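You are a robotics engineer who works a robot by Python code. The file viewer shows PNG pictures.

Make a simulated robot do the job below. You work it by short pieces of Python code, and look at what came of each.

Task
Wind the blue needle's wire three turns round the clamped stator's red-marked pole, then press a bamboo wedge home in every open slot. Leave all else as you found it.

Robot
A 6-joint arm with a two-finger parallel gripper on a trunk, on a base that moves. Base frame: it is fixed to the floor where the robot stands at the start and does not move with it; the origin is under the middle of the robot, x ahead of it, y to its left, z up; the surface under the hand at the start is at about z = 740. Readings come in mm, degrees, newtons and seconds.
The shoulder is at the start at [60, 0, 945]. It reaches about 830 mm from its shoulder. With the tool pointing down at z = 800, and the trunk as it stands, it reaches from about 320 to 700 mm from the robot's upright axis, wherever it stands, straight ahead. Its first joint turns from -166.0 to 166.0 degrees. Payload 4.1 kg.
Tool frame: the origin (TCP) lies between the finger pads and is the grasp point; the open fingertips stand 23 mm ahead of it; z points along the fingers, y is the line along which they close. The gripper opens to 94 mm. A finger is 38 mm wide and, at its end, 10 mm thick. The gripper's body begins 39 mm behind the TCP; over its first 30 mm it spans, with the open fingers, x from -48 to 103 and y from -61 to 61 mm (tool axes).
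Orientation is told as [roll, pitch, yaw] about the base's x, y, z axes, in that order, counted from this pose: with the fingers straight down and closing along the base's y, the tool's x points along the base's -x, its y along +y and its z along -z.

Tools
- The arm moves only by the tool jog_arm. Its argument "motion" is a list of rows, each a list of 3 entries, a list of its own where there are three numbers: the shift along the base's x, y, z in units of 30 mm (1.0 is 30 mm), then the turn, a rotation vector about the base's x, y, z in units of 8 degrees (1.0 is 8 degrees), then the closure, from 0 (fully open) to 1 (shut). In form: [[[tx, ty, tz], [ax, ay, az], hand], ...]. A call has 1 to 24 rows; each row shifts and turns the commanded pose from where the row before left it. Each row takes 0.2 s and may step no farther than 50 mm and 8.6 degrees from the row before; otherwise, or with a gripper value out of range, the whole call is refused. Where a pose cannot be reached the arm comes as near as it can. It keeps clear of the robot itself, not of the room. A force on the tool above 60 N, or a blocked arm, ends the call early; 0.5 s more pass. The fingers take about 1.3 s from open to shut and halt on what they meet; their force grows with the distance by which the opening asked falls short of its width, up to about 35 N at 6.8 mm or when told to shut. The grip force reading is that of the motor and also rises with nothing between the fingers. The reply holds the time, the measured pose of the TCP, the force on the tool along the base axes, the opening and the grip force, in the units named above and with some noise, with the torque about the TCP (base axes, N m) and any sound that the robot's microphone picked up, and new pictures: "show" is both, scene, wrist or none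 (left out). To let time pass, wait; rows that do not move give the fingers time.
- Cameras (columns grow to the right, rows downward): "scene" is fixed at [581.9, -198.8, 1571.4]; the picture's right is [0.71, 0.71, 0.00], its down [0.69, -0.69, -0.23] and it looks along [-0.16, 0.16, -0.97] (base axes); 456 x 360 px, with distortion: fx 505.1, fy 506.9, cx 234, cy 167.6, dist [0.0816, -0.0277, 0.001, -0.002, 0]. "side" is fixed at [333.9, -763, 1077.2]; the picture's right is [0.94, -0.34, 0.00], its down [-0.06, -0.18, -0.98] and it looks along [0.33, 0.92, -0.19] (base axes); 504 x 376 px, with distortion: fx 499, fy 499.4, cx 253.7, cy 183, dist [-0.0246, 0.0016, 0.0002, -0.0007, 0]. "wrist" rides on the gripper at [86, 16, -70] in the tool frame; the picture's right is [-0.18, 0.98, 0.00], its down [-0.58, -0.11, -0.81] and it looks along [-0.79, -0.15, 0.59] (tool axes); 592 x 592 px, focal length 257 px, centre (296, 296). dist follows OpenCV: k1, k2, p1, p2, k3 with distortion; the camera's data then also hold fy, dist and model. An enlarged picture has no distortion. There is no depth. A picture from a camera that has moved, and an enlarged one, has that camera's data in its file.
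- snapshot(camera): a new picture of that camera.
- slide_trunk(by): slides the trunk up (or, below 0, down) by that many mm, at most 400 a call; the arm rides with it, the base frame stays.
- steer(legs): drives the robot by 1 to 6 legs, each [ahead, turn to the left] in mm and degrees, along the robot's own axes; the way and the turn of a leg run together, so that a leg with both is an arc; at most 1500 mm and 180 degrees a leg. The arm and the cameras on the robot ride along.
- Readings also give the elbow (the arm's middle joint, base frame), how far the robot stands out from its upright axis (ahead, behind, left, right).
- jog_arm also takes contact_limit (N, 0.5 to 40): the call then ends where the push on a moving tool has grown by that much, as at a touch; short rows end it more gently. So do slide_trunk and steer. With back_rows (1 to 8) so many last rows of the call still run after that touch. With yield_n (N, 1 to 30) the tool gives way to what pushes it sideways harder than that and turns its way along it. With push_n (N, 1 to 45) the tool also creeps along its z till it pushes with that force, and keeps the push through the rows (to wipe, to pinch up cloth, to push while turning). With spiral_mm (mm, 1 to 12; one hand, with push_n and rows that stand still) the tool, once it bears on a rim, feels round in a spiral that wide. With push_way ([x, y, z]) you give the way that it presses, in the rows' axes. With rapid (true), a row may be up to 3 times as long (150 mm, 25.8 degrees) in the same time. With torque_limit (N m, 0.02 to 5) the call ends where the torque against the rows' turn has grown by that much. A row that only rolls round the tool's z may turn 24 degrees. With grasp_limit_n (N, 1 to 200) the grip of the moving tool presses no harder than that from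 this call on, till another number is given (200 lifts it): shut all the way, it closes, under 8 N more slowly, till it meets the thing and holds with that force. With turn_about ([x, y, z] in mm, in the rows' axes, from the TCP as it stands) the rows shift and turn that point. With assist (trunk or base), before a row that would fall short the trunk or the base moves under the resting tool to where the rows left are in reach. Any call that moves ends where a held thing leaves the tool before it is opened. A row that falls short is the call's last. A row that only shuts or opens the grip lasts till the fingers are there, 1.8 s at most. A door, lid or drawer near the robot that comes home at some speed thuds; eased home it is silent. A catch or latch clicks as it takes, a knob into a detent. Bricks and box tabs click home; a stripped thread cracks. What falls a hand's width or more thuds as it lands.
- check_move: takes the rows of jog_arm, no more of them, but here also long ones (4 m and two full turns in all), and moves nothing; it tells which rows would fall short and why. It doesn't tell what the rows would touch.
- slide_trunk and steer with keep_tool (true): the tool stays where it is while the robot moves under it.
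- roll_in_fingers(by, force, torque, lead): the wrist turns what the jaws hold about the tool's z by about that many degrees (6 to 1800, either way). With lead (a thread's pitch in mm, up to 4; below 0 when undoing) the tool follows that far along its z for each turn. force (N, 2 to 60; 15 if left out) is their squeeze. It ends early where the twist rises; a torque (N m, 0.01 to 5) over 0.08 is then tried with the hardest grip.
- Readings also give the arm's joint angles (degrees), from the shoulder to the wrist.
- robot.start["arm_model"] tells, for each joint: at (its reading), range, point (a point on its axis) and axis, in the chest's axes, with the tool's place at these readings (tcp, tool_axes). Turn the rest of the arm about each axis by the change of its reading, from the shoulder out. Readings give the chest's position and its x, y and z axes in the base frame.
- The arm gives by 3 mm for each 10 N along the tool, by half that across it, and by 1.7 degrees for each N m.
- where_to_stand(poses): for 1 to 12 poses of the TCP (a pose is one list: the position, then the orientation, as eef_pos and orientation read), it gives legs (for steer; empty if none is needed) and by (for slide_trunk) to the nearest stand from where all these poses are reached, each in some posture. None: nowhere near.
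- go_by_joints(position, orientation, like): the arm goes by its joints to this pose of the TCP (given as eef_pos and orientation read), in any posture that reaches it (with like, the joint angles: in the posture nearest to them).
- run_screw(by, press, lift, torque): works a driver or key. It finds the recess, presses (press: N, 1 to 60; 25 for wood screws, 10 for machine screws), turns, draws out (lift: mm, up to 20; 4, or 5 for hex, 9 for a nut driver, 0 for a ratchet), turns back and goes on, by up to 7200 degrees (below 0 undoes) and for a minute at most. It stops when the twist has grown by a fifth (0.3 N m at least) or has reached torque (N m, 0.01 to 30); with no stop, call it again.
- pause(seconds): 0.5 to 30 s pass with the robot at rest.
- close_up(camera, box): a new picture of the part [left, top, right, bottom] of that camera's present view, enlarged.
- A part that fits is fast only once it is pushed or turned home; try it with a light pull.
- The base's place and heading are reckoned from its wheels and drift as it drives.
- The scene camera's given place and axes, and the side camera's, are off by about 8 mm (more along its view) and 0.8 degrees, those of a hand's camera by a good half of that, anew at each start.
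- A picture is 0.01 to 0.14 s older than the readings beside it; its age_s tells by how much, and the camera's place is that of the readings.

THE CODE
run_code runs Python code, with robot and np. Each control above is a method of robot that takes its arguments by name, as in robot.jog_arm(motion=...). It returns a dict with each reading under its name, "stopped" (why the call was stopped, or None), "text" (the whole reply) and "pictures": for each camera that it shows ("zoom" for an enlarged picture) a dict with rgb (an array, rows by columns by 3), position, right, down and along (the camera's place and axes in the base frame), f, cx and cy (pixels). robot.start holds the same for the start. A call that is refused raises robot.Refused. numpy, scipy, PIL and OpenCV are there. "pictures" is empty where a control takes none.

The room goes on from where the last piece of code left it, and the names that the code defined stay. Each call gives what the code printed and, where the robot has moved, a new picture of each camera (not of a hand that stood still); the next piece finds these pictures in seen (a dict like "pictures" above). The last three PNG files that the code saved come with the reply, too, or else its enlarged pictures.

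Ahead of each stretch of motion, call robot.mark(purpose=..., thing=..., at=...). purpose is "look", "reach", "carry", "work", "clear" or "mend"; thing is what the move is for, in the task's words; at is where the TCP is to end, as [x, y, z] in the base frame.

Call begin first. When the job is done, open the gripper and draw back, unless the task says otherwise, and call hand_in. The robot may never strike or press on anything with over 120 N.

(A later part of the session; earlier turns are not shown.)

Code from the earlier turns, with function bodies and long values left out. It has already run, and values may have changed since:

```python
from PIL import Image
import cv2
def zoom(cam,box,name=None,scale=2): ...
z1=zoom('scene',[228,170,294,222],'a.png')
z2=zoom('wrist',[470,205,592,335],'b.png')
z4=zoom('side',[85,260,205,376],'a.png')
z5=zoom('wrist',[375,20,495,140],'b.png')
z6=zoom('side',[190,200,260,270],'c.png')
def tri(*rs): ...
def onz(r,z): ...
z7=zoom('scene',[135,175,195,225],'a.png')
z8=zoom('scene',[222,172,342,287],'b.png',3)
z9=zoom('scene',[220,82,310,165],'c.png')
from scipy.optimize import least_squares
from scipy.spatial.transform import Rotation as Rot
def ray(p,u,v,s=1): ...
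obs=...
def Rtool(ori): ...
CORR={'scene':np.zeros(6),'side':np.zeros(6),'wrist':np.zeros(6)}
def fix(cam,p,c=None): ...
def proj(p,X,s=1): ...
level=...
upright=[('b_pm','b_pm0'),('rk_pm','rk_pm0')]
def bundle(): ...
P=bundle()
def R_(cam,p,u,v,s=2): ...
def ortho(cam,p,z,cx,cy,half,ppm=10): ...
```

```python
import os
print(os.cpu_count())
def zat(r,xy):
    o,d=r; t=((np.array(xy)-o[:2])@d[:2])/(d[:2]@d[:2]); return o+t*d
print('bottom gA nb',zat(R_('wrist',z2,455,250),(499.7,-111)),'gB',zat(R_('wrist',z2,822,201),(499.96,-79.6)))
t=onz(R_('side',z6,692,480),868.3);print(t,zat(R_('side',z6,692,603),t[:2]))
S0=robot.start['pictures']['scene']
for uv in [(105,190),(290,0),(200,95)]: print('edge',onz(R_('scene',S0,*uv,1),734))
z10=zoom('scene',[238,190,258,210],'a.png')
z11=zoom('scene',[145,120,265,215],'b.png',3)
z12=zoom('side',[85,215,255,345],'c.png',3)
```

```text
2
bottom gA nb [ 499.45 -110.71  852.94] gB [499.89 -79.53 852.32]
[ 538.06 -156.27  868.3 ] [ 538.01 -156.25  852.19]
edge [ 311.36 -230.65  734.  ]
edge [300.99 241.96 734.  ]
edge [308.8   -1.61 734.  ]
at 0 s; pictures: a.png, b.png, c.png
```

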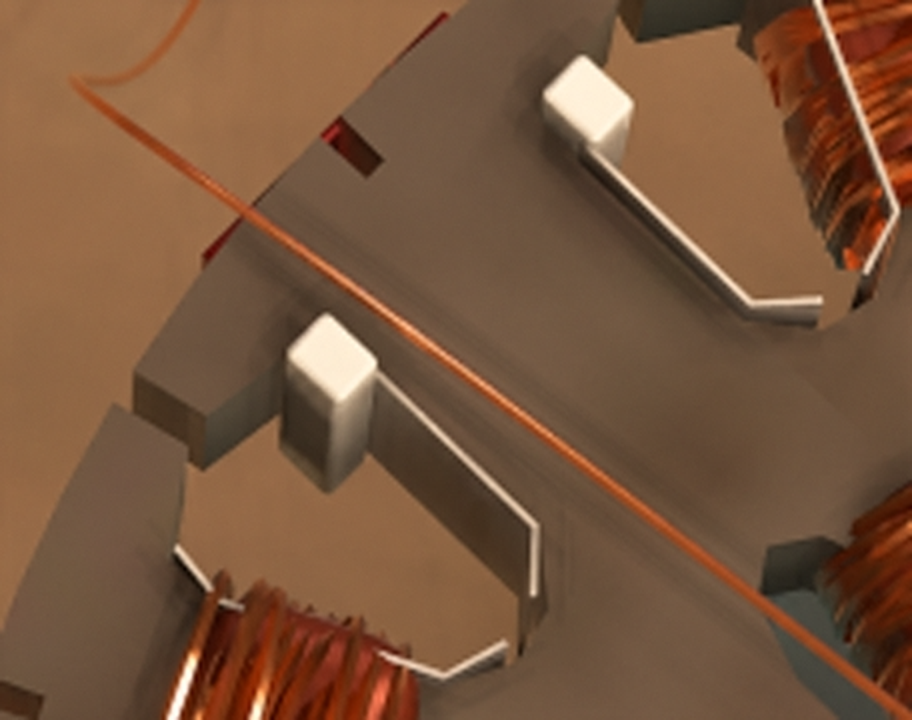

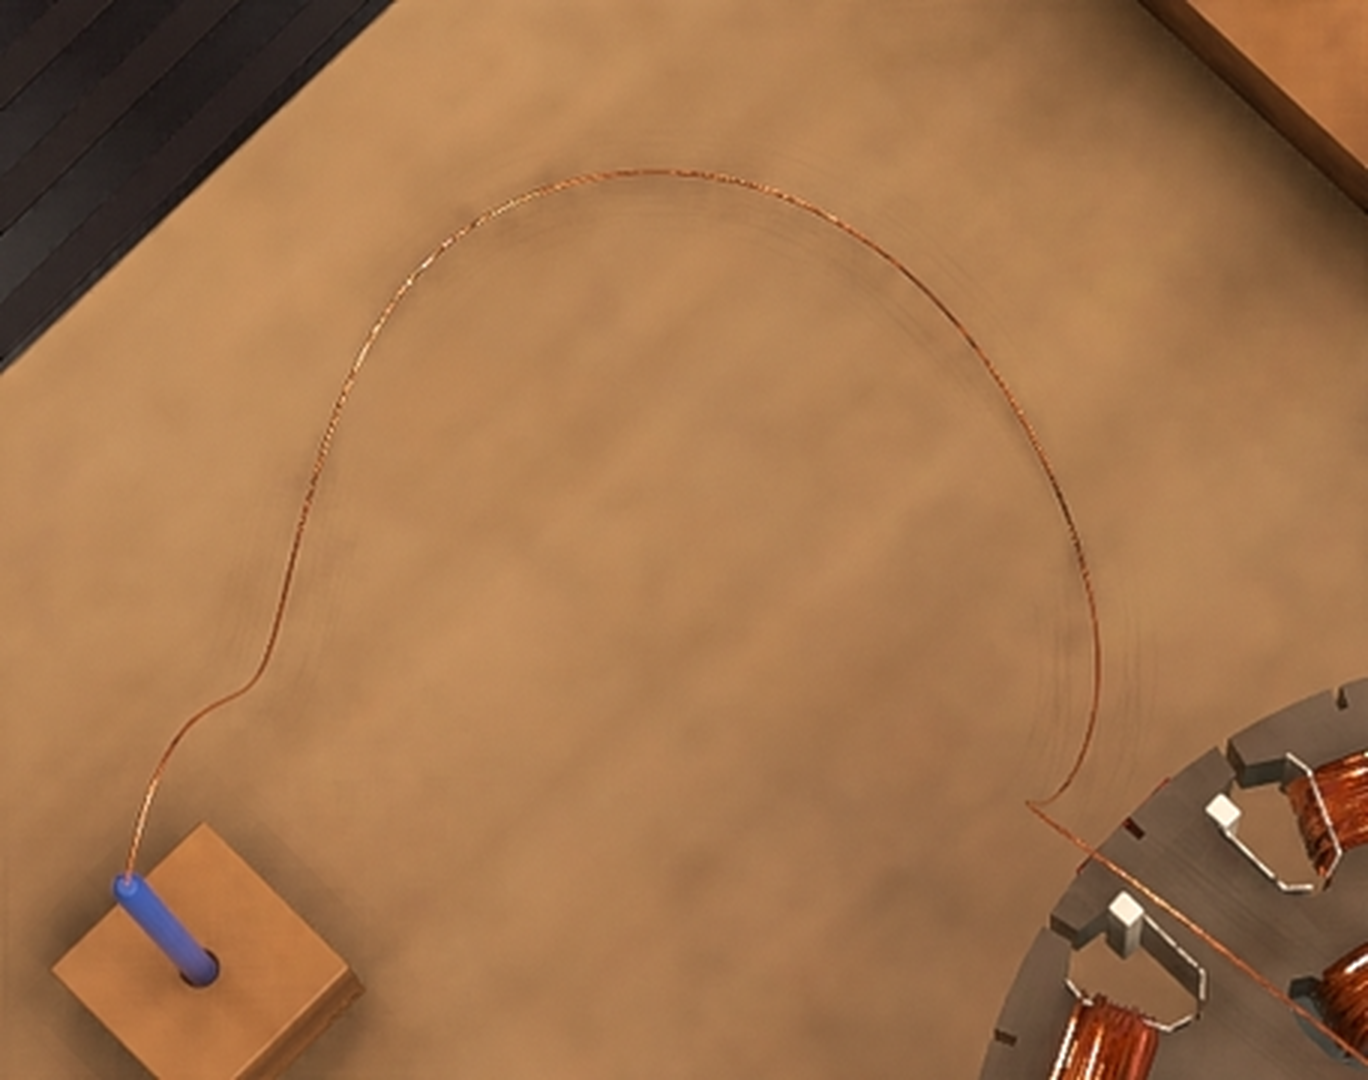

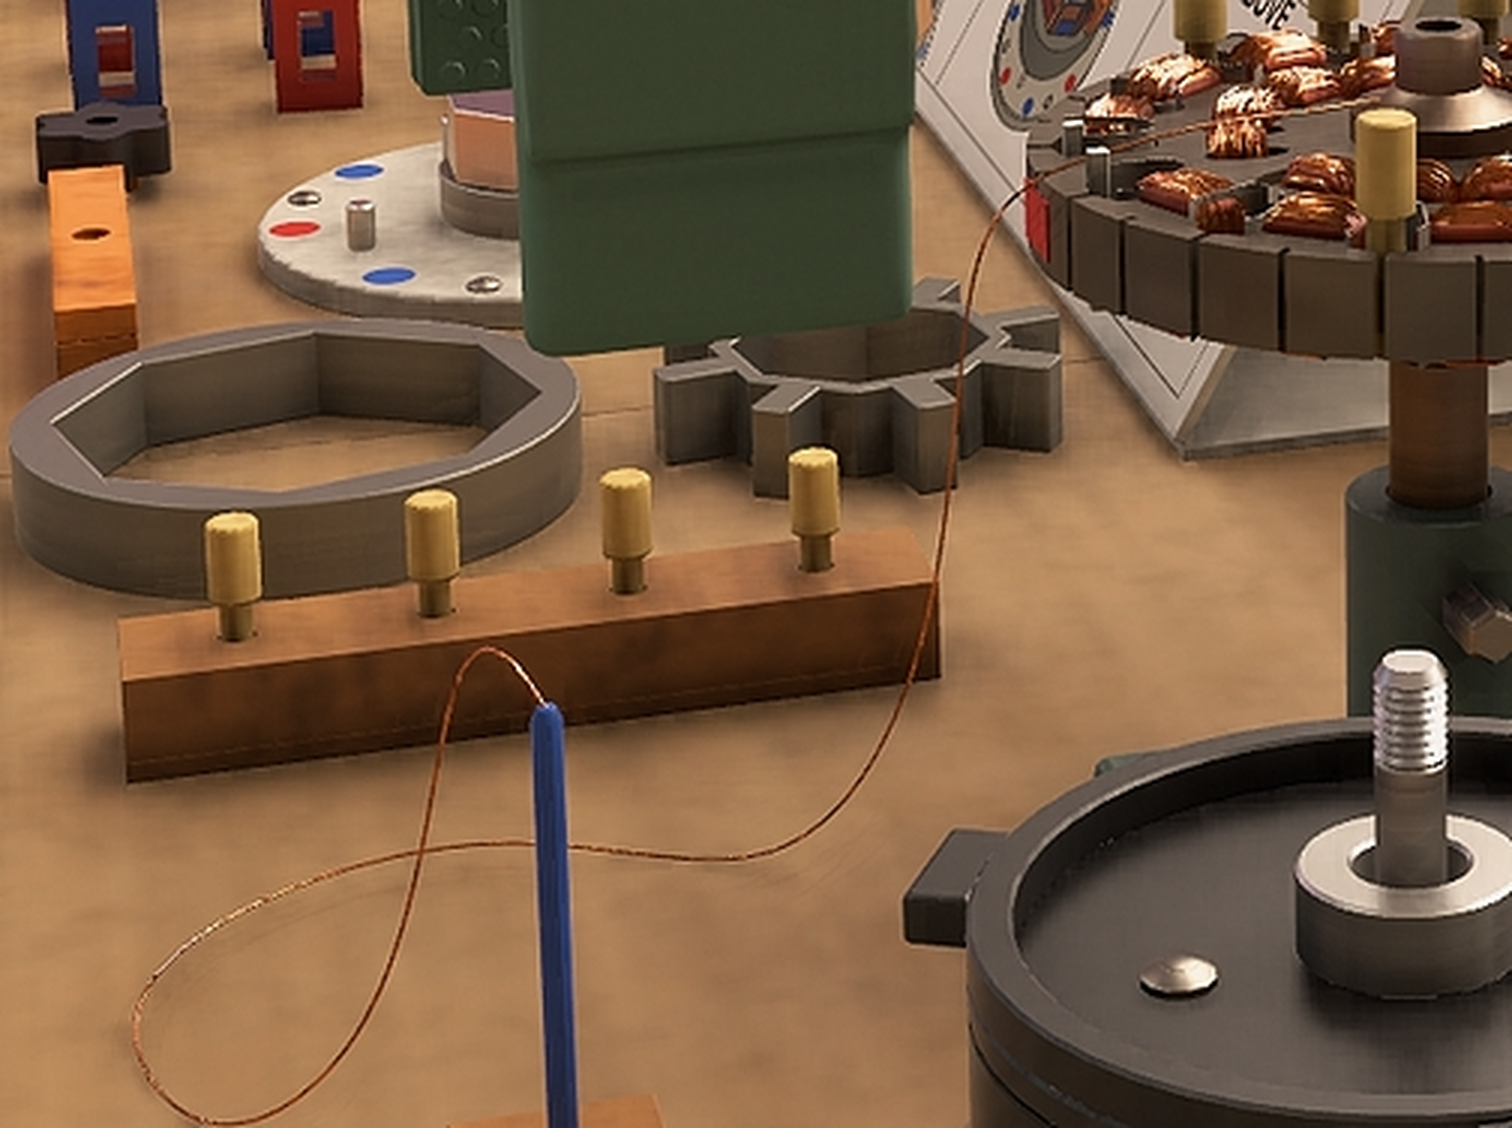

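```python
from scipy.interpolate import splprep,splev
sc=np.array([(128,882),(140,820),(160,770),(195,718),(240,692),(265,660),(285,590),(305,510),(335,415),(375,330),(430,260),(500,208),(580,180),(660,172),(740,181),(820,212),(900,270),(970,342),(1030,435),(1070,520),(1093,610),(1098,690),(1085,760),(1062,793),(1040,804)],float)
sd=np.array([(546,705),(520,668),(488,649),(458,675),(442,740),(425,840),(405,925),(375,1005),(335,1068),(285,1108),(225,1124),(170,1103),(140,1060),(137,1015),(160,972),(210,930),(280,895),(350,869),(420,852),(500,843),(580,848),(660,855),(735,858),(795,838),(850,795),(895,720),(925,625),(945,510),(960,380),(975,275),(995,215),(1030,182)],float)
def dens(a,n):
    t,u=splprep(a.T,s=0,k=3);return np.array(splev(np.linspace(0,1,n),t)).T
A=[R_('scene',z11,*p,3) for p in dens(sc,300)];B=[R_('side',z12,*p,3) for p in dens(sd,300)]
da=np.array([a[1] for a in A]);db=np.array([b[1] for b in B]);base=A[0][0]-B[0][0]
n=np.cross(da[:,None],db[None]);D=np.abs(n@base)/np.linalg.norm(n,axis=2)
C=np.full(D.shape,1e9);C[0,0]=0
for i in range(300):
    for j in range(300):
        if i or j: C[i,j]=D[i,j]+min(C[i-1,j] if i else 1e9,C[i,j-1] if j else 1e9,C[i-1,j-1] if i and j else 1e9)
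i,j=299,299;path=[]
while i or j:
    path.append((i,j));k=np.argmin([C[i-1,j-1] if i and j else 1e9,C[i-1,j] if i else 1e9,C[i,j-1] if j else 1e9]);i,j=[(i-1,j-1),(i-1,j),(i,j-1)][k]
W=np.array([tri(A[i],B[j])[0] for i,j in path[::-1]])
from scipy.ndimage import gaussian_filter1d
Ws=gaussian_filter1d(W,4,axis=0,mode='nearest')
print(Ws[::12]);print(np.linalg.norm(np.diff(Ws[::4],axis=0),axis=1).sum(),Ws[-1],np.linalg.norm(Ws[-1]-P['anchor']))
z13=zoom('scene',[0,0,230,200],'a.png')
z14=zoom('scene',[0,160,250,360],'b.png')
z15=zoom('side',[0,0,260,270],'c.png')
```

```text
[[ 402.98 -181.72  826.24]
 [ 399.41 -174.6   829.29]
 [ 395.13 -165.4   824.64]
 [ 391.73 -159.91  811.54]
 [ 389.29 -154.77  795.74]
 [ 385.91 -152.74  781.35]
 [ 381.27 -146.65  765.59]
 [ 373.9  -138.39  750.83]
 [ 365.56 -128.34  740.72]
 [ 358.83 -118.19  735.61]
 [ 353.34 -107.86  733.83]
 [ 349.76  -97.23  733.86]
 [ 348.35  -86.22  734.53]
 [ 349.59  -75.3   735.83]
 [ 353.46  -64.98  736.42]
 [ 359.72  -55.84  736.76]
 [ 367.69  -48.11  736.74]
 [ 377.12  -42.23  736.87]
 [ 387.92  -38.84  737.59]
 [ 399.15  -37.59  738.04]
 [ 410.39  -37.69  737.75]
 [ 421.24  -39.09  736.31]
 [ 431.83  -41.9   734.87]
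 [ 442.22  -45.79  733.87]
 [ 452.16  -51.36  734.93]
 [ 461.98  -59.3   741.43]
 [ 471.09  -69.28  755.12]
 [ 476.86  -78.03  772.79]
 [ 480.11  -84.06  790.56]
 [ 482.39  -86.97  807.37]
 [ 484.3   -89.3   823.89]
 [ 486.15  -91.59  840.14]
 [ 488.45  -95.01  856.38]]
451.95661217329473 [ 491.4  -100.17  867.93] 66.62820319062172
at 0 s; pictures: a.png, b.png, c.png
```

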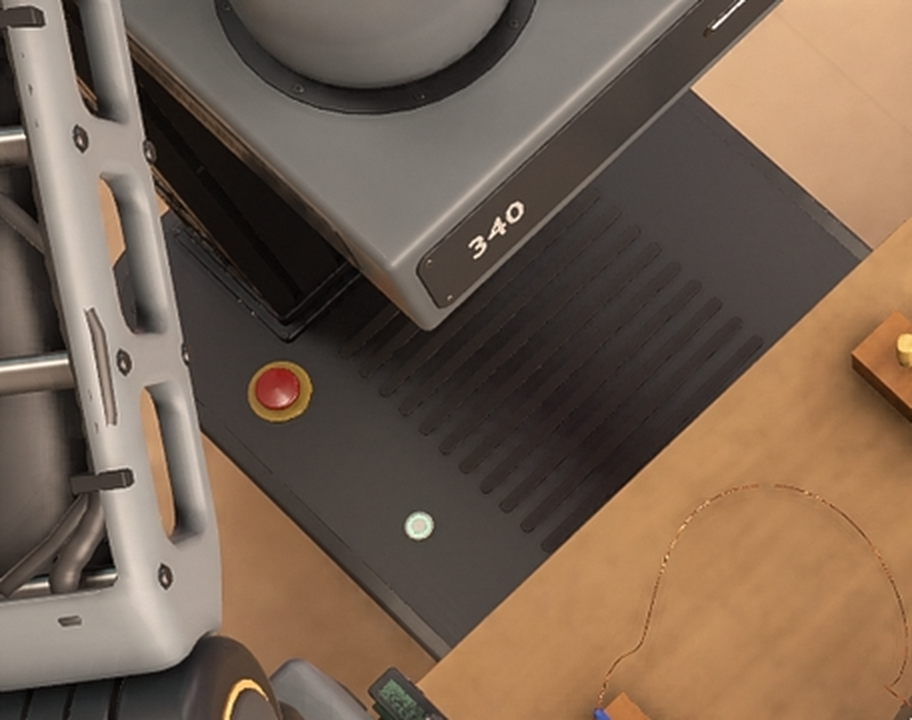

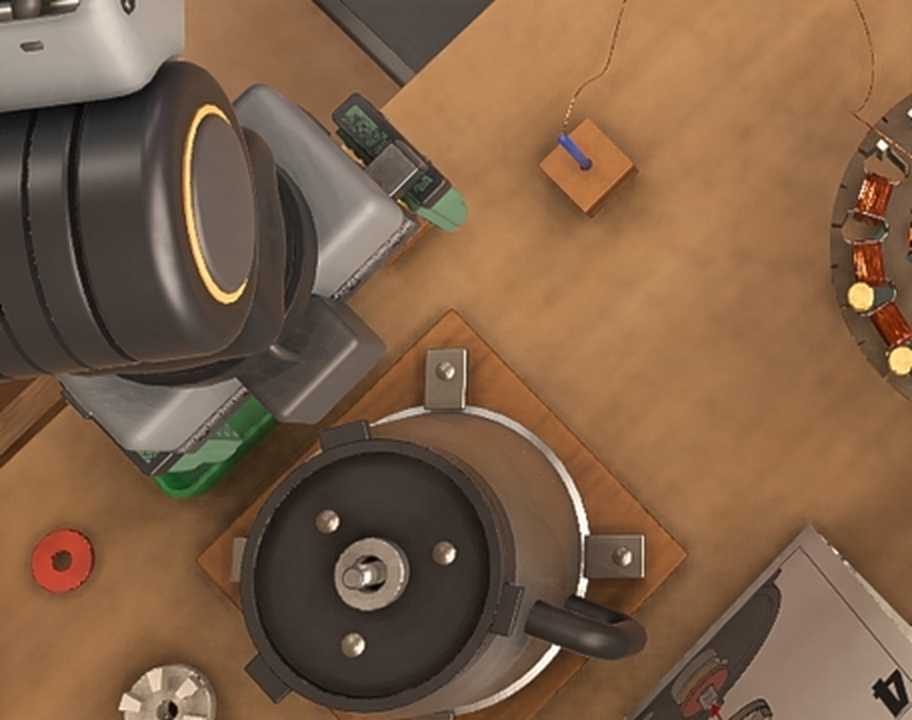

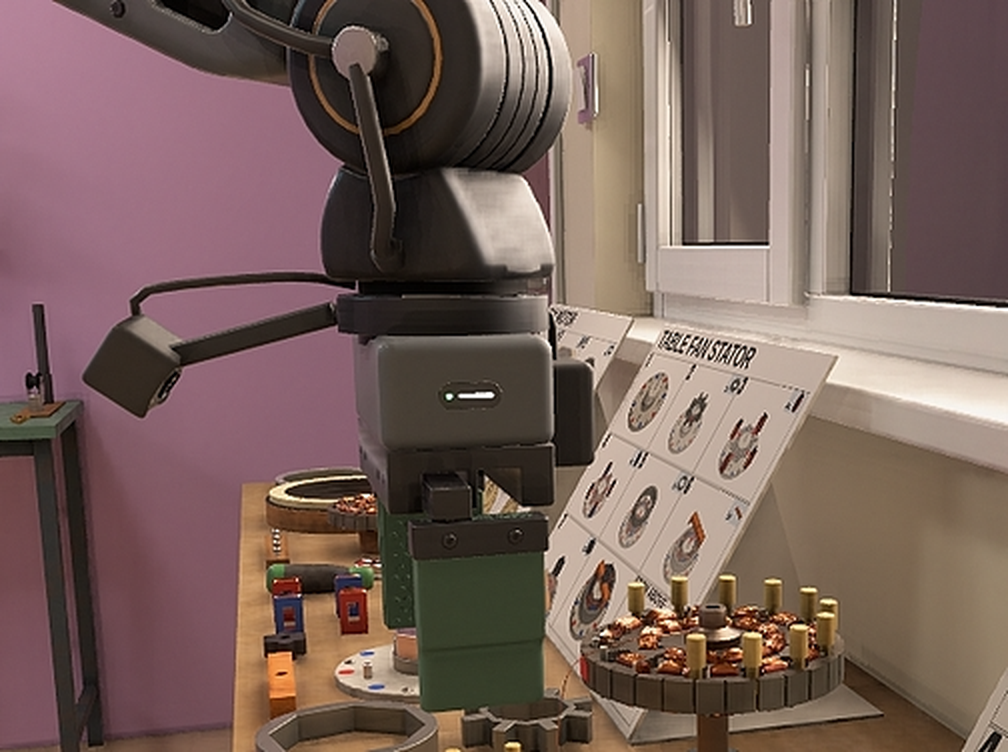

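```python
import shutil,importlib.util
print([ (c,shutil.which(c)) for c in ('gcc','cc','clang')],[(m,importlib.util.find_spec(m) is not None) for m in ('numba','matplotlib')])
SD=robot.start['pictures']['side'];WR=robot.start['pictures']['wrist']
print('jar shaft top',tri(R_('scene',z14,355,577),R_('side',z12,1410,660,3),R_('wrist',WR,235,279,1)))
for n,uv in [('fan sheet corner',(365,150)),('fan sheet foot',(455,55)),('mixer sheet corner',(223,306)),('ring',(300,60)),('star',(355,105)),('fixture',(397,20))]:
    print(n,onz(R_('scene',S0,*uv,1),736))
z16=zoom('scene',[256,0,456,260],'a.png')
z17=zoom('side',[200,90,504,376],'b.png')
z18=zoom('wrist',[80,170,520,430],'c.png')
```

```text
[('gcc', None), ('cc', None), ('clang', None)] [('numba', False), ('matplotlib', False)]
jar shaft top (array([ 477.21, -346.92,  886.84]), [0.9, 0.1, 0.9])
fan sheet corner [582.29 119.04 736.  ]
fan sheet foot [584.76 357.46 736.  ]
mixer sheet corner [ 582.78 -229.96  736.  ]
ring [392.75 166.46 736.  ]
star [517.91 168.87 736.  ]
fixture [468.2  341.42 736.  ]
at 0 s; pictures: a.png, b.png, c.png
```

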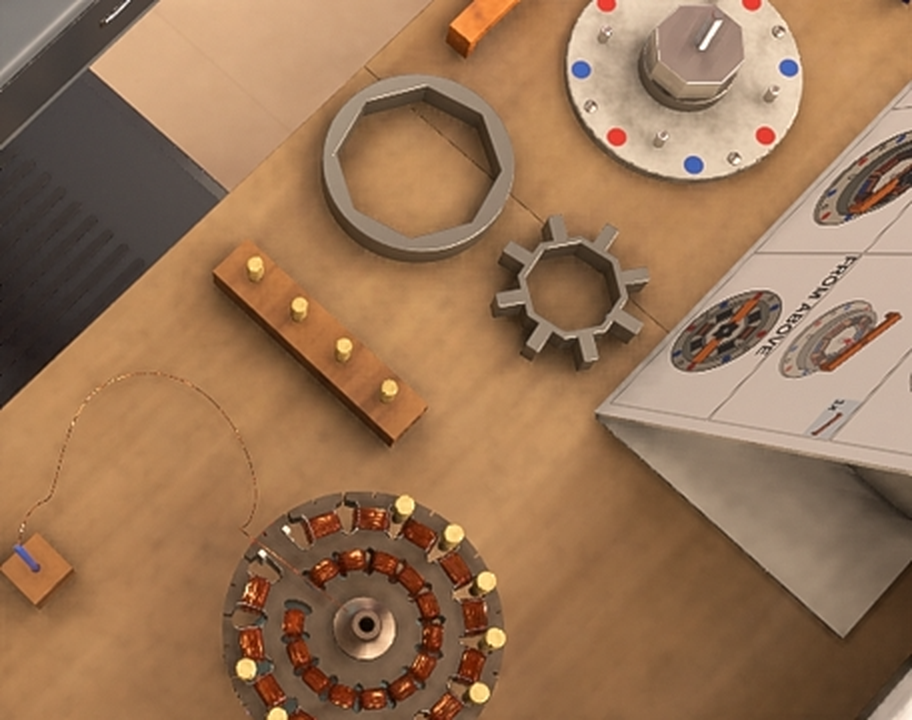

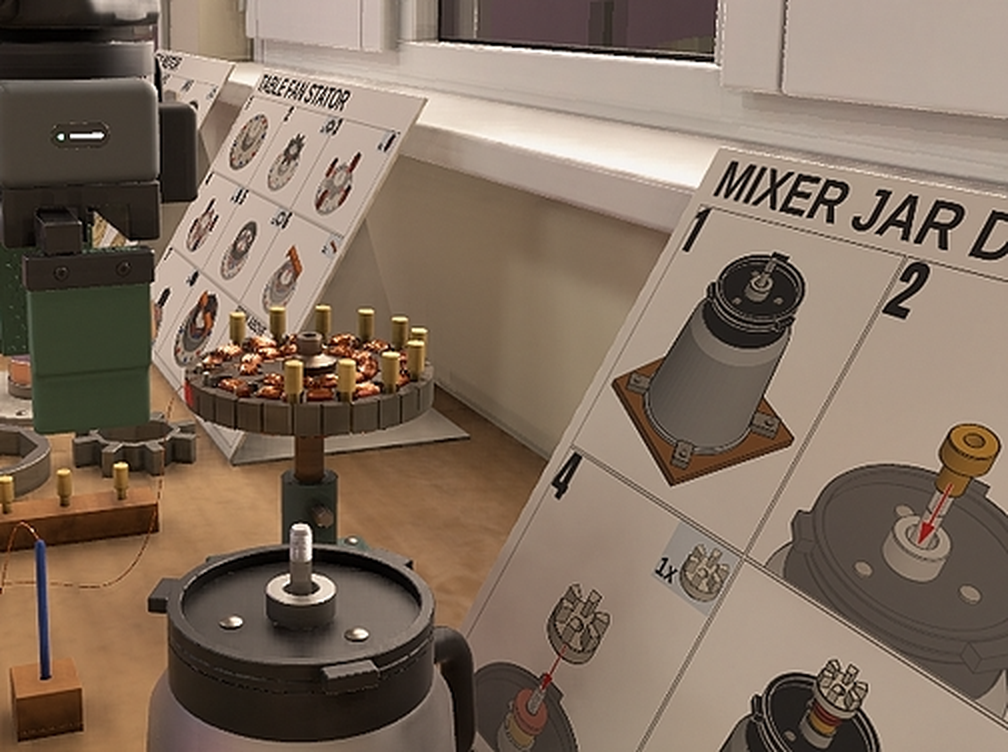

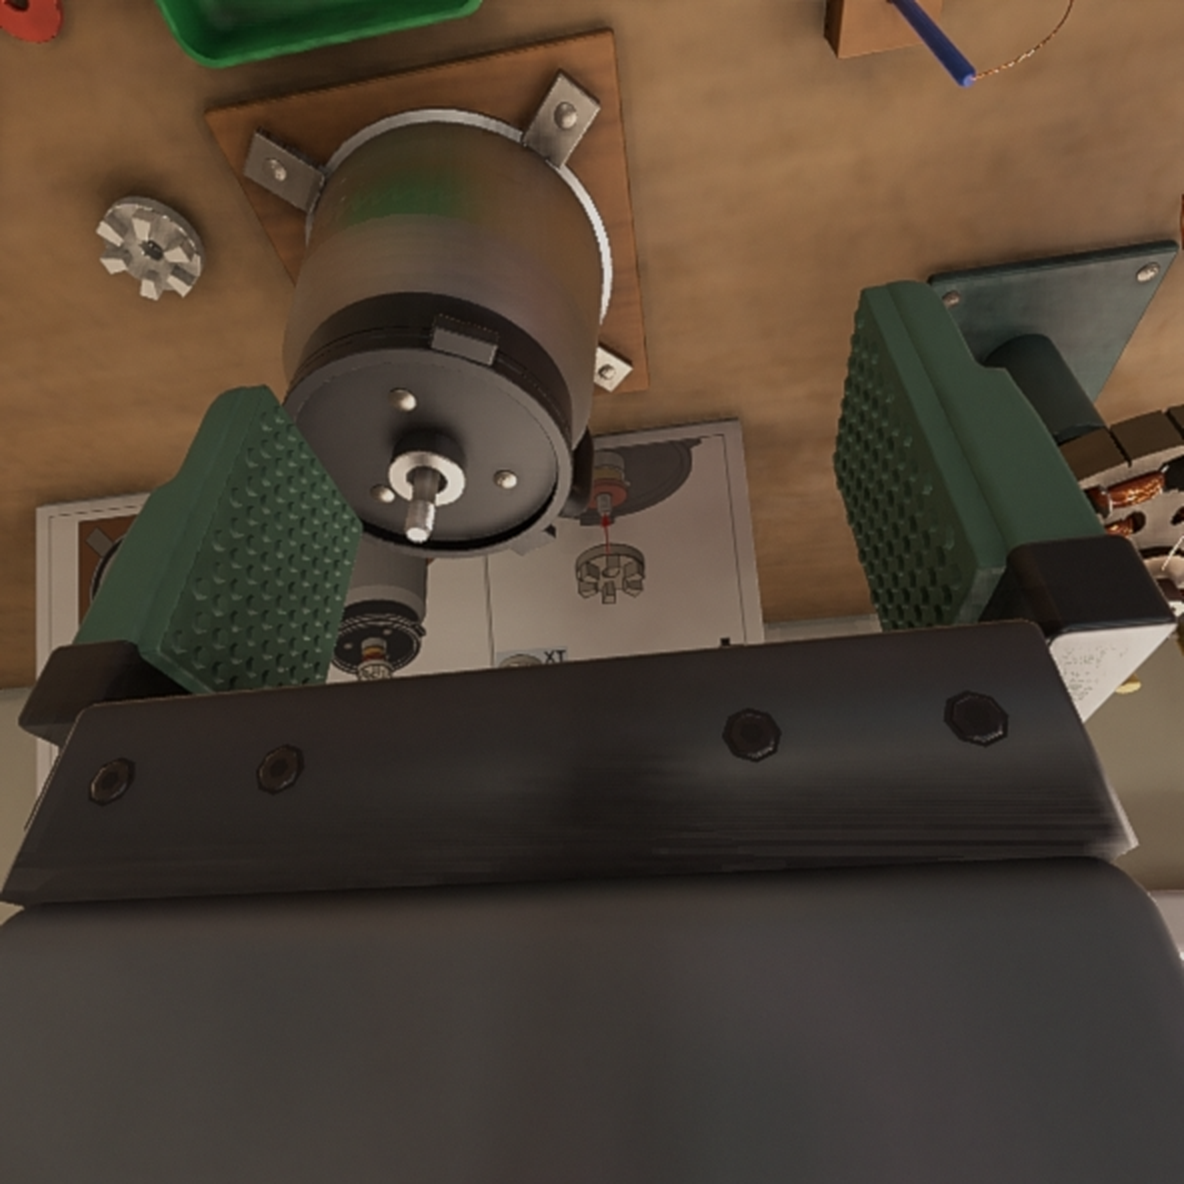

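```python
ST={'pos':np.array(robot.start['eef_pos'],float),'rot':Rot.identity(),'hand':0.0,'last':robot.start}
def ori2rot(o): return Rot.from_euler('xyz',o,degrees=True)
def show(r):
    print('t',r['clock'],'pos',r['eef_pos'],'ori',r['orientation'],'F',r['force'],'w',r['width'],'g',r['grip_force'],'stop',r['stopped'],'J',r['joint angles'],'trunk',r['trunk travel left (down, up)'])
    extra=[l for l in r['text'].split('\n') if l.split(':')[0] not in robot.start]
    if extra: print('  ',extra)
def rows_from(Ps,Rs,Hs,p0=None,r0=None):
    p=ST['pos'] if p0 is None else p0; q=ST['rot'] if r0 is None else r0; rows=[]
    for P_,R_2,h in zip(Ps,Rs,Hs):
        rows.append([list(map(float,(np.array(P_)-p)/30)),list(map(float,np.degrees((R_2*q.inv()).as_rotvec())/8)),float(h)]);p=np.array(P_,float);q=R_2
    return rows
def send(Ps,Rs,Hs,quiet=False,**kw):
    r=robot.jog_arm(motion=rows_from(Ps,Rs,Hs),**kw)
    ST['last']=r;ST['hand']=float(Hs[-1])
    if r['stopped'] or 'push_n' in kw or 'yield_n' in kw or np.linalg.norm(np.array(r['eef_pos'])-Ps[-1])>4:
        ST['pos']=np.array(r['eef_pos'],float);ST['rot']=ori2rot(r['orientation'])
    else: ST['pos']=np.array(Ps[-1],float);ST['rot']=Rs[-1]
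    if not quiet: show(r)
    return r
from scipy.interpolate import PchipInterpolator,CubicSpline
def plan(wps,oris=None,hand=None,step=30,astep=6.5,n=None):
    pts=np.array([ST['pos']]+[np.array(w,float) for w in wps])
    e0=ST['rot'].as_euler('xyz',degrees=True)
    es=np.array([e0]+([e0]*len(wps) if oris is None else [np.array(o,float) for o in oris]))
    d=np.maximum(np.linalg.norm(np.diff(pts,axis=0),axis=1)/step,np.linalg.norm(np.diff(es,axis=0),axis=1)/astep)+1e-6
    s=np.r_[0,np.cumsum(d)]
    f=CubicSpline(s,pts,bc_type='natural') if len(pts)>2 else PchipInterpolator(s,pts);g=PchipInterpolator(s,es)
    n=n or int(np.ceil(s[-1]))+1
    w=np.ones(n);
    if n>2: w[0]=w[-1]=.5
    t=np.cumsum(w)/w.sum()*s[-1]
    h=ST['hand'] if hand is None else hand
    return list(f(t)),[ori2rot(e) for e in g(t)],[h]*n
def go(wps,oris=None,hand=None,step=30,astep=6.5,n=None,**kw):
    Ps,Rs,Hs=plan(wps,oris,hand,step,astep,n)
    for i in range(0,len(Ps),24):
        r=send(Ps[i:i+24],Rs[i:i+24],Hs[i:i+24],**kw)
        if r['stopped']: break
    return r
def chk(wps,oris=None,**k):
    Ps,Rs,Hs=plan(wps,oris,**k); print(robot.check_move(motion=rows_from(Ps,Rs,Hs)[:24])['text'])
def wz(box,name=None,scale=2):
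    p=zoom('wrist',box,name,scale);p['tcp']=np.array(ST['last']['eef_pos']);p['R']=Rtool(ST['last']['orientation']);return p
robot.mark(purpose='reach',thing='blue needle',at=[404,-184,825])
r=go([[405,-215,935],[404,-184,875]],hand=0.7,step=25)
```

```text
t 1.8 pos [403.5, -183.2, 875.3] ori [-0.3, 0.0, 0.0] F [0.3, 0.0, -0.7] w 28.3 g 0.1 stop None J [27.9, 13.3, 0.0, 116.7, -0.3, 49.9, -27.7] trunk [-375.0, 215.0]
   ["joints allow a turn about the tool's z of: [200.0, -140.0]"]
at 2 s; pictures: scene, wrist, side
```

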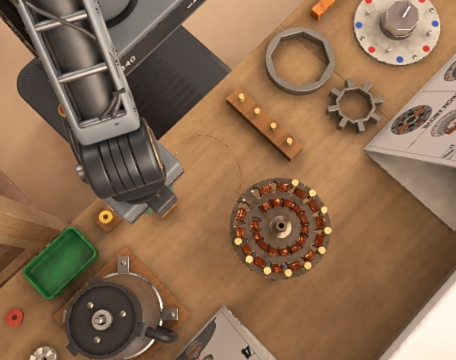

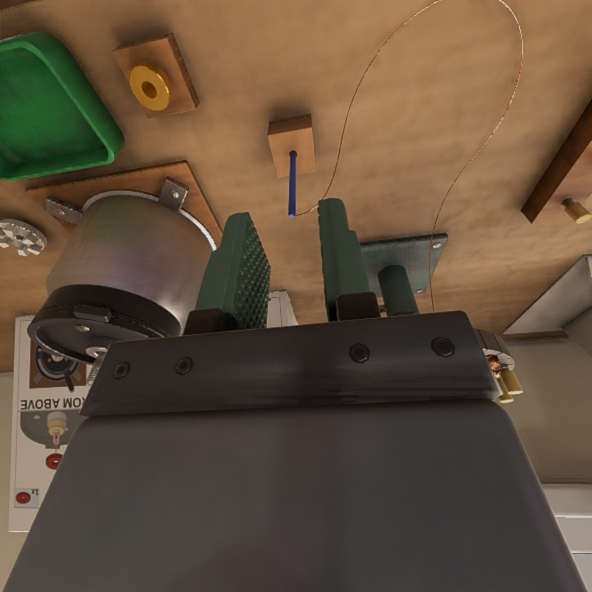

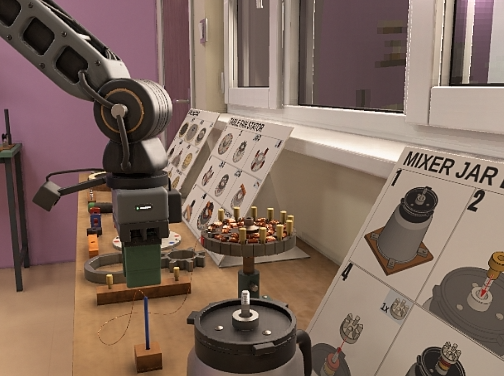

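```python
y1=wz([235,105,365,235],'a.png')
y2=zoom('side',[110,235,185,310],'b.png')
y3=wz([180,180,400,400],'c.png')
T1=np.array(r['eef_pos']);R1=Rtool(r['orientation'])
print(proj(fix('wrist',y1),np.array([P[k] for k in ('ntop','nhole','b_mm','b_mp','b_pm')]),2))
w=r['width']/2
tips=np.array([[sx*19,sy*(w+o),23] for sy in(-1,1) for o in (0,10) for sx in (1,-1)])
print(np.c_[tips,proj(fix('wrist',y3),T1+tips@R1.T,2),proj(fix('side',y2),T1+tips@R1.T,2)])
```

```text
[[542.51 968.51]
 [545.37 421.53]
 [313.93 250.94]
 [713.14 173.64]
 [399.86 633.34]]
[[ 19.   -14.15  23.   406.43 206.32 324.27 465.41]
 [-19.   -14.15  23.   519.06 503.09 649.55 424.77]
 [ 19.   -24.15  23.   291.35 224.93 333.6  496.18]
 [-19.   -24.15  23.   426.79 514.86 663.81 454.23]
 [ 19.    14.15  23.   748.69 150.97 299.4  383.39]
 [-19.    14.15  23.   790.61 468.46 611.51 346.12]
 [ 19.    24.15  23.   875.87 130.4  291.11 356.07]
 [-19.    24.15  23.   890.44 455.73 598.82 319.89]]
at 2 s; pictures: a.png, b.png, c.png
```

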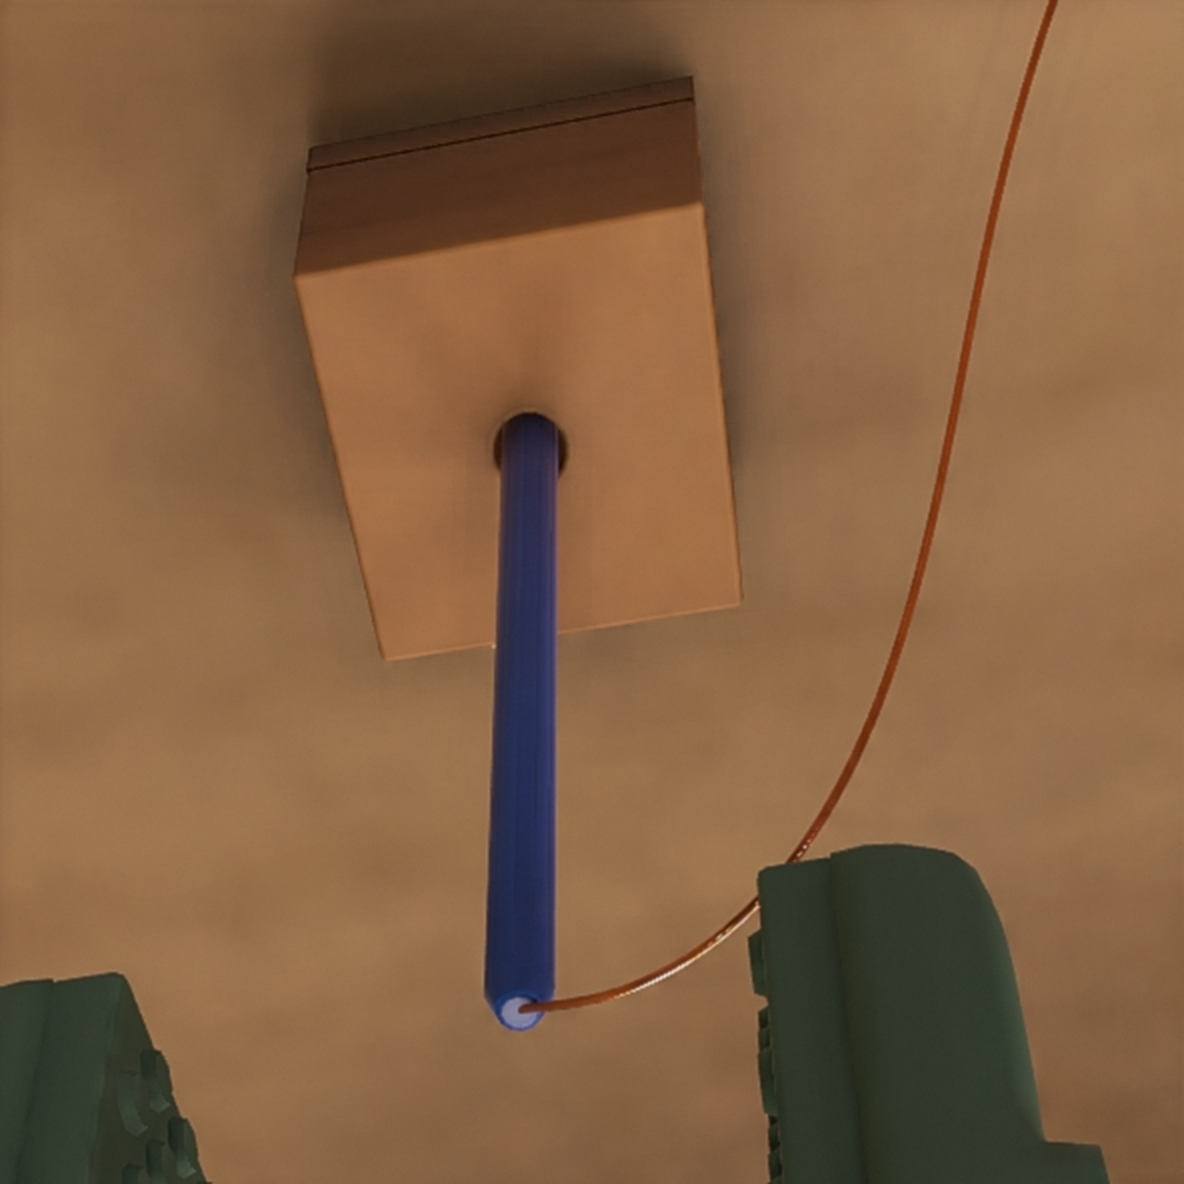

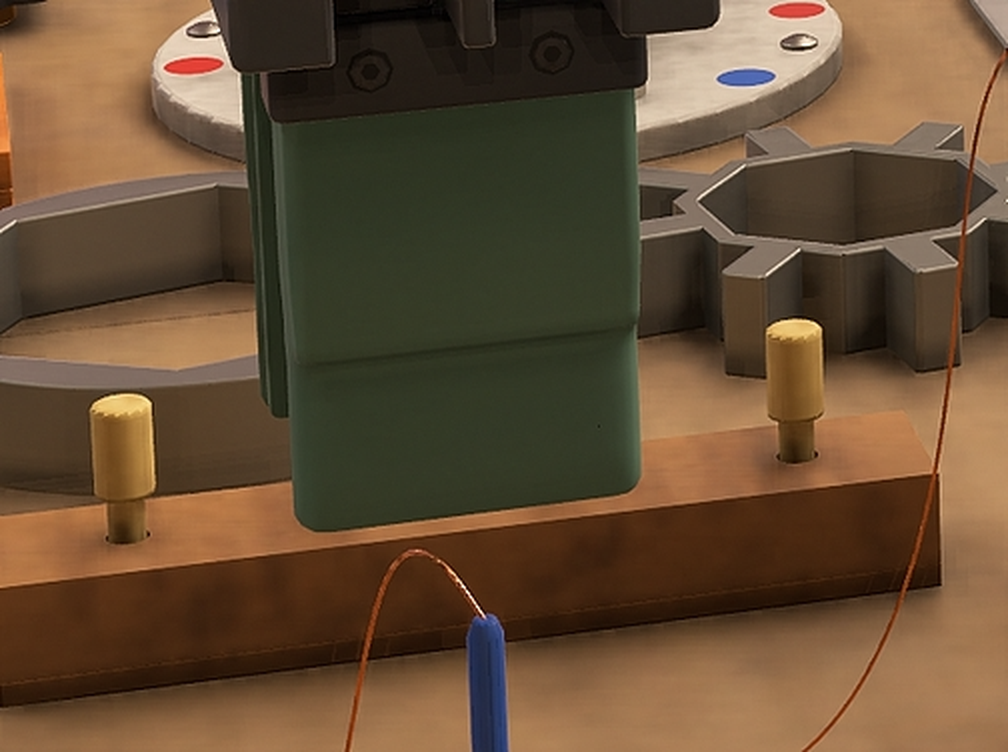

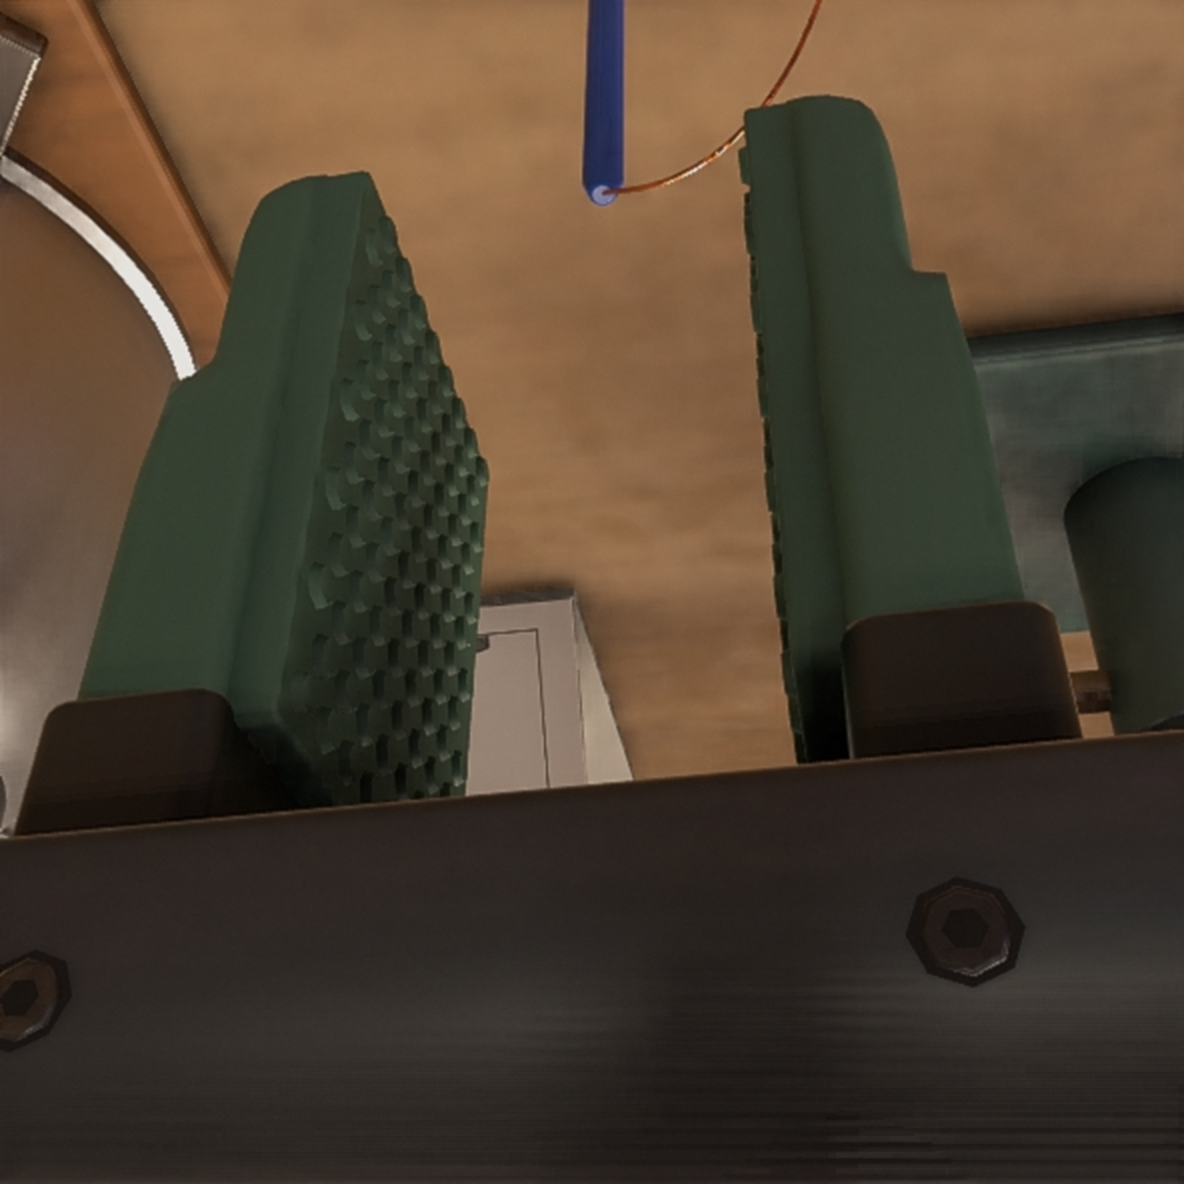

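```python
z18['tcp']=z2['tcp'];z18['R']=z2['R'];WR=dict(WR);WR['tcp']=z2['tcp'];WR['R']=z2['R']
for p in (z12,z17,z15): p['tcp']=z2['tcp'];p['R']=z2['R']
y2['tcp']=T1;y2['R']=R1
obs['ntop']+=[('wrist',y1,519,1010,2),('side',y2,486,619,2)]
obs['nhole']+=[('wrist',y1,531,450,2)]
obs['b_mm']+=[('wrist',y1,295,277,2)];obs['b_mp']+=[('wrist',y1,703,204,2)];obs['b_pm']+=[('wrist',y1,385,659,2)];obs['b_pp']+=[('wrist',y1,741,602,2)]
obs['b_mm0']=[('wrist',y1,310,148,2),('wrist',z5,150,291,2),('side',z4,455,731,2)]
obs['b_mp0']=[('wrist',y1,692,77,2),('wrist',z5,528,209,2)]
level[-1]+=['b_mm0','b_mp0'];upright+=[('b_mm','b_mm0'),('b_mp','b_mp0')]
obs['jar']=[('scene',z14,355,577,2),('side',z12,1410,660,3),('wrist',z18,418,532,2)]
obs['sheet']=[('wrist',z18,740,420,2),('wrist',y3,574,594,2)]
# tool observations: (cam,pic,u,v,s,function of params g -> tool point)
def padc(sx,sy,w): return lambda g:np.array([sx*g[0],sy*(w/2+g[1]),g[2]])
def fmid(w): return lambda g:np.array([0,-(w/2+g[3]),g[4]])
def scr(sy,i): return lambda g:np.array([g[5],sy*g[6+i],g[8]])
tobs=[('wrist',y3,370,172,2,padc(1,-1,28.3)),('wrist',y3,747,110,2,padc(1,1,28.3)),('wrist',y3,488,465,2,padc(-1,-1,28.3)),
('wrist',z18,266,387,2,padc(1,-1,94)),('wrist',z18,362,520,2,padc(-1,-1,94)),('wrist',z18,863,290,2,padc(1,1,94)),('wrist',z18,834,468,2,padc(-1,1,94)),
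('side',y2,467,513,2,fmid(28.3)),('side',z12,718,337,3,fmid(94)),
('wrist',z18,111,780,2,scr(-1,0)),('wrist',z18,279,769,2,scr(-1,1)),('wrist',z18,751,734,2,scr(1,1)),('wrist',z18,976,718,2,scr(1,0))]
G0=np.array([18.5,.5,23,6,23,25,45,25,-48.]);GS=np.array([.7,.7,.5,1.5,.5,10,15,15,10.]);GP=G0.copy()
PN={}
def key(p): return tuple(np.round(p['tcp'],2)) if 'tcp' in p else None
def bundle(verbose=True):
    global GP
    names=list(obs)
    X0=np.array([tri(*[ray(fix(o[0],o[1]),*o[2:]) for o in obs[n]])[0] for n in names])
    cams=['scene','side','wrist']
    sig={'scene':[4,4,8,.6,.6,.6],'side':[4,4,8,.6,.6,.6],'wrist':[2.3,2.3,4,.4,.4,.4]}
    keys=sorted({key(o[1]) for n in names for o in obs[n] if o[0]=='wrist'})
    nk=len(keys)
    O=[(i,o) for i,n in enumerate(names) for o in obs[n]]
    def loc(o):
        p=o[1];B=np.stack([p['right'],p['down'],p['along']],1);return B,B.T@ray(p,*o[2:5])[1]
    OB=[loc(o) for i,o in O];TB=[loc(o) for o in tobs]
    idx={n:i for i,n in enumerate(names)}
    def res(x):
        C={c:x[6*i:6*i+6] for i,c in enumerate(cams)};RC={c:Rot.from_rotvec(np.radians(C[c][3:])).as_matrix() for c in cams}
        g=x[18:27];pn=x[27:27+6*nk].reshape(-1,6);X=x[27+6*nk:].reshape(-1,3)
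        RP=Rot.from_rotvec(np.radians(pn[:,3:])).as_matrix()
        r=[C[c]/sig[c] for c in cams]+[(g-G0)/GS,(pn/[.3,.3,.3,.1,.1,.1]).ravel()]
        for (i,o),(B,l) in zip(O,OB):
            oo=o[1]['position']+B@C[o[0]][:3];d=B@RC[o[0]]@l
            if o[0]=='wrist':
                k=keys.index(key(o[1]));t=o[1]['tcp'];oo=t+RP[k]@(oo-t)+pn[k,:3];d=RP[k]@d
            e=X[i]-oo;r.append((e-(e@d)*d)/0.2)
        for o,(B,l) in zip(tobs,TB):
            oo=o[1]['position']+B@C[o[0]][:3];d=B@RC[o[0]]@l
            e=o[1]['tcp']+o[1]['R']@o[5](g)-oo;r.append((e-(e@d)*d)/(0.25 if o[0]=='wrist' else .5))
        for gg in level:
            zs=X[[idx[n] for n in gg],2]; r.append((zs-zs.mean())/0.2)
        for a,b in upright: r.append((X[idx[a]]-X[idx[b]])[:2]/0.3)
        return np.concatenate(r)
    s=least_squares(res,np.r_[np.concatenate([CORR[c] for c in cams]),GP,np.zeros(6*nk),X0.ravel()],loss='soft_l1',max_nfev=40)
    for i,c in enumerate(cams): CORR[c]=s.x[6*i:6*i+6]
    GP=s.x[18:27]
    for k,v in zip(keys,s.x[27:27+6*nk].reshape(-1,6)): PN[k]=v
    print('cost',s.cost,CORR,GP,PN)
    return dict(zip(names,s.x[27+6*nk:].reshape(-1,3)))
P=bundle()
for n in P: print(n,P[n],tri(*[ray(fix(o[0],o[1]),*o[2:]) for o in obs[n]])[1])
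for o in tobs: print(o[0],proj(fix(o[0],o[1]),o[1]['tcp']+o[1]['R']@o[5](GP),o[4])-o[2:4])
```

```text
cost 48.58111732709523 {'scene': array([-3.31, -3.36,  7.94,  0.1 ,  0.4 ,  1.47]), 'side': array([ 2.27,  0.38,  6.97,  0.1 ,  0.05, -0.11]), 'wrist': array([ 1.97,  4.24,  0.98, -0.78,  0.19, -0.02])} [ 18.39   1.21  22.84   6.14  23.21  26.36  40.06  21.99 -47.85] {(np.float64(403.5), np.float64(-183.2), np.float64(875.3)): array([-0.13, -0.09, -0.25, -0.05, -0.02,  0.04]), (np.float64(408.1), np.float64(-283.0), np.float64(956.3)): array([ 0.4 ,  0.09,  0.65,  0.1 ,  0.01, -0.05])}
ntop [ 407.44 -184.1   830.65] [0.2, 0.7, 0.3, 0.5, 0.2]
nhole [ 407.5  -184.04  762.79] [0.1, 0.7, 0.1, 0.5]
b_mm [ 392.46 -198.51  762.97] [0.4, 0.8, 0.2, 0.2]
b_mp [ 392.99 -168.98  762.76] [0.2, 0.9, 0.1, 0.6]
b_pm [ 421.91 -199.11  762.72] [0.1, 0.6, 0.2, 0.4]
b_pp [ 422.45 -169.62  762.61] [0.2, 0.1, 0.3]
b_pm0 [ 422.08 -199.3   741.15] [0.2, 0.3, 0.2]
postA [ 507.85 -104.55  879.2 ] [0.3, 0.6, 0.6]
postB [508.1  -87.7  879.15] [0.1, 0.7, 0.7]
anchor [558.51 -97.04 881.15] [0.1, 0.3, 0.3]
hub [568.68 -97.34 892.89] [0.0, 0.0]
w3 [543.35 -41.77 894.54] [0.0, 0.0]
w4 [569.91 -36.2  894.45] [0.2, 0.8, 0.8]
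w5 [596.36 -42.72 894.48] [0.1, 0.7, 0.7]
w6 [617.3  -60.04 894.49] [0.2, 0.6, 0.6]
w12 [ 541.13 -152.22  894.53] [0.1, 0.1]
w11 [ 567.42 -158.8   894.43] [0.0, 0.0]
r0 [377.64  31.68 783.2 ] [0.1, 0.1]
r1 [413.48  31.01 783.25] [0.1, 0.1]
r2 [449.41  30.18 783.26] [0.0, 0.0]
r3 [485.41  29.44 783.32] [0.1, 0.1]
rk_mm [356.89  16.54 760.83] [0.1, 0.1]
rk_pm [506.    13.85 760.82] [0.0, 0.0]
rk_pm0 [506.18  14.17 741.23] [0.0, 0.0]
rk_mp [357.22  46.58 760.89] [0.0, 0.0]
b_mm0 [ 392.21 -198.72  741.28] [0.4, 0.6, 0.2]
b_mp0 [ 392.85 -168.92  741.18] [0.5, 0.5]
jar [ 479.07 -344.88  891.29] [0.3, 0.5, 0.6]
sheet [ 585.21 -227.51  745.73] [0.5, 0.5]
wrist [ -0.52 -10.61]
wrist [ -1.5  -10.63]
wrist [-0.37 -3.4 ]
wrist [1.13 2.04]
wrist [-0.19  6.85]
wrist [-0.89  3.89]
wrist [ 0.47 -0.32]
side [0.43 0.24]
side [ 3.87 -2.15]
wrist [0.09 0.21]
wrist [ 0.01 -0.83]
wrist [0.   0.33]
wrist [0.09 0.19]
at 2 s; pictures: none, as the robot has not moved
```

```python
for p in (z18,z2,z5,y1,y3,seen['wrist']):
    t=p.get('tcp',T1);R=p.get('R',R1)
    print(R.T@(p['position']-t),np.round(R.T@p['right'],4).tolist(),np.round(R.T@p['along'],4).tolist(),p['f'],p['cx'],p['cy'],p['position'])
for i in range(4):
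    s=robot.snapshot(camera='wrist');print(s.get('eef_pos'),s.get('orientation'),s['pictures']['wrist']['position'],s['pictures']['wrist']['along'].tolist(),s.get('clock'))
print(s['text'])
```

```text
[ 87.6   16.48 -68.73] [-0.1841, 0.9829, 0.001] [-0.7926, -0.1491, 0.5913] 346.2 290.6 290.6 [ 320.5 -266.4 1025. ]
[ 87.6   16.48 -68.73] [-0.1841, 0.9829, 0.001] [-0.7926, -0.1491, 0.5913] 1171.8 -755.9 414.4 [ 320.5 -266.4 1025. ]
[ 87.6   16.48 -68.73] [-0.1841, 0.9829, 0.001] [-0.7926, -0.1491, 0.5913] 1269.4 -389.7 1361.6 [ 320.5 -266.4 1025. ]
[ 87.    16.13 -70.49] [-0.1852, 0.9827, -0.0017] [-0.7925, -0.1483, 0.5916] 1171.8 277.8 869.8 [ 316.5 -166.7  945.7]
[ 87.    16.13 -70.49] [-0.1852, 0.9827, -0.0017] [-0.7925, -0.1483, 0.5916] 692.4 312.1 312.1 [ 316.5 -166.7  945.7]
[ 87.    16.13 -70.49] [-0.1852, 0.9827, -0.0017] [-0.7925, -0.1483, 0.5916] 257.3 296.0 296.0 [ 316.5 -166.7  945.7]
None None [ 316.5 -166.7  945.7] [0.7925, -0.1514, -0.5908] None
None None [ 316.5 -166.7  945.7] [0.7925, -0.1514, -0.5908] None
None None [ 316.5 -166.7  945.7] [0.7925, -0.1514, -0.5908] None
None None [ 316.5 -166.7  945.7] [0.7925, -0.1514, -0.5908] None
taken
at 2 s; pictures: none, as the robot has not moved
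```

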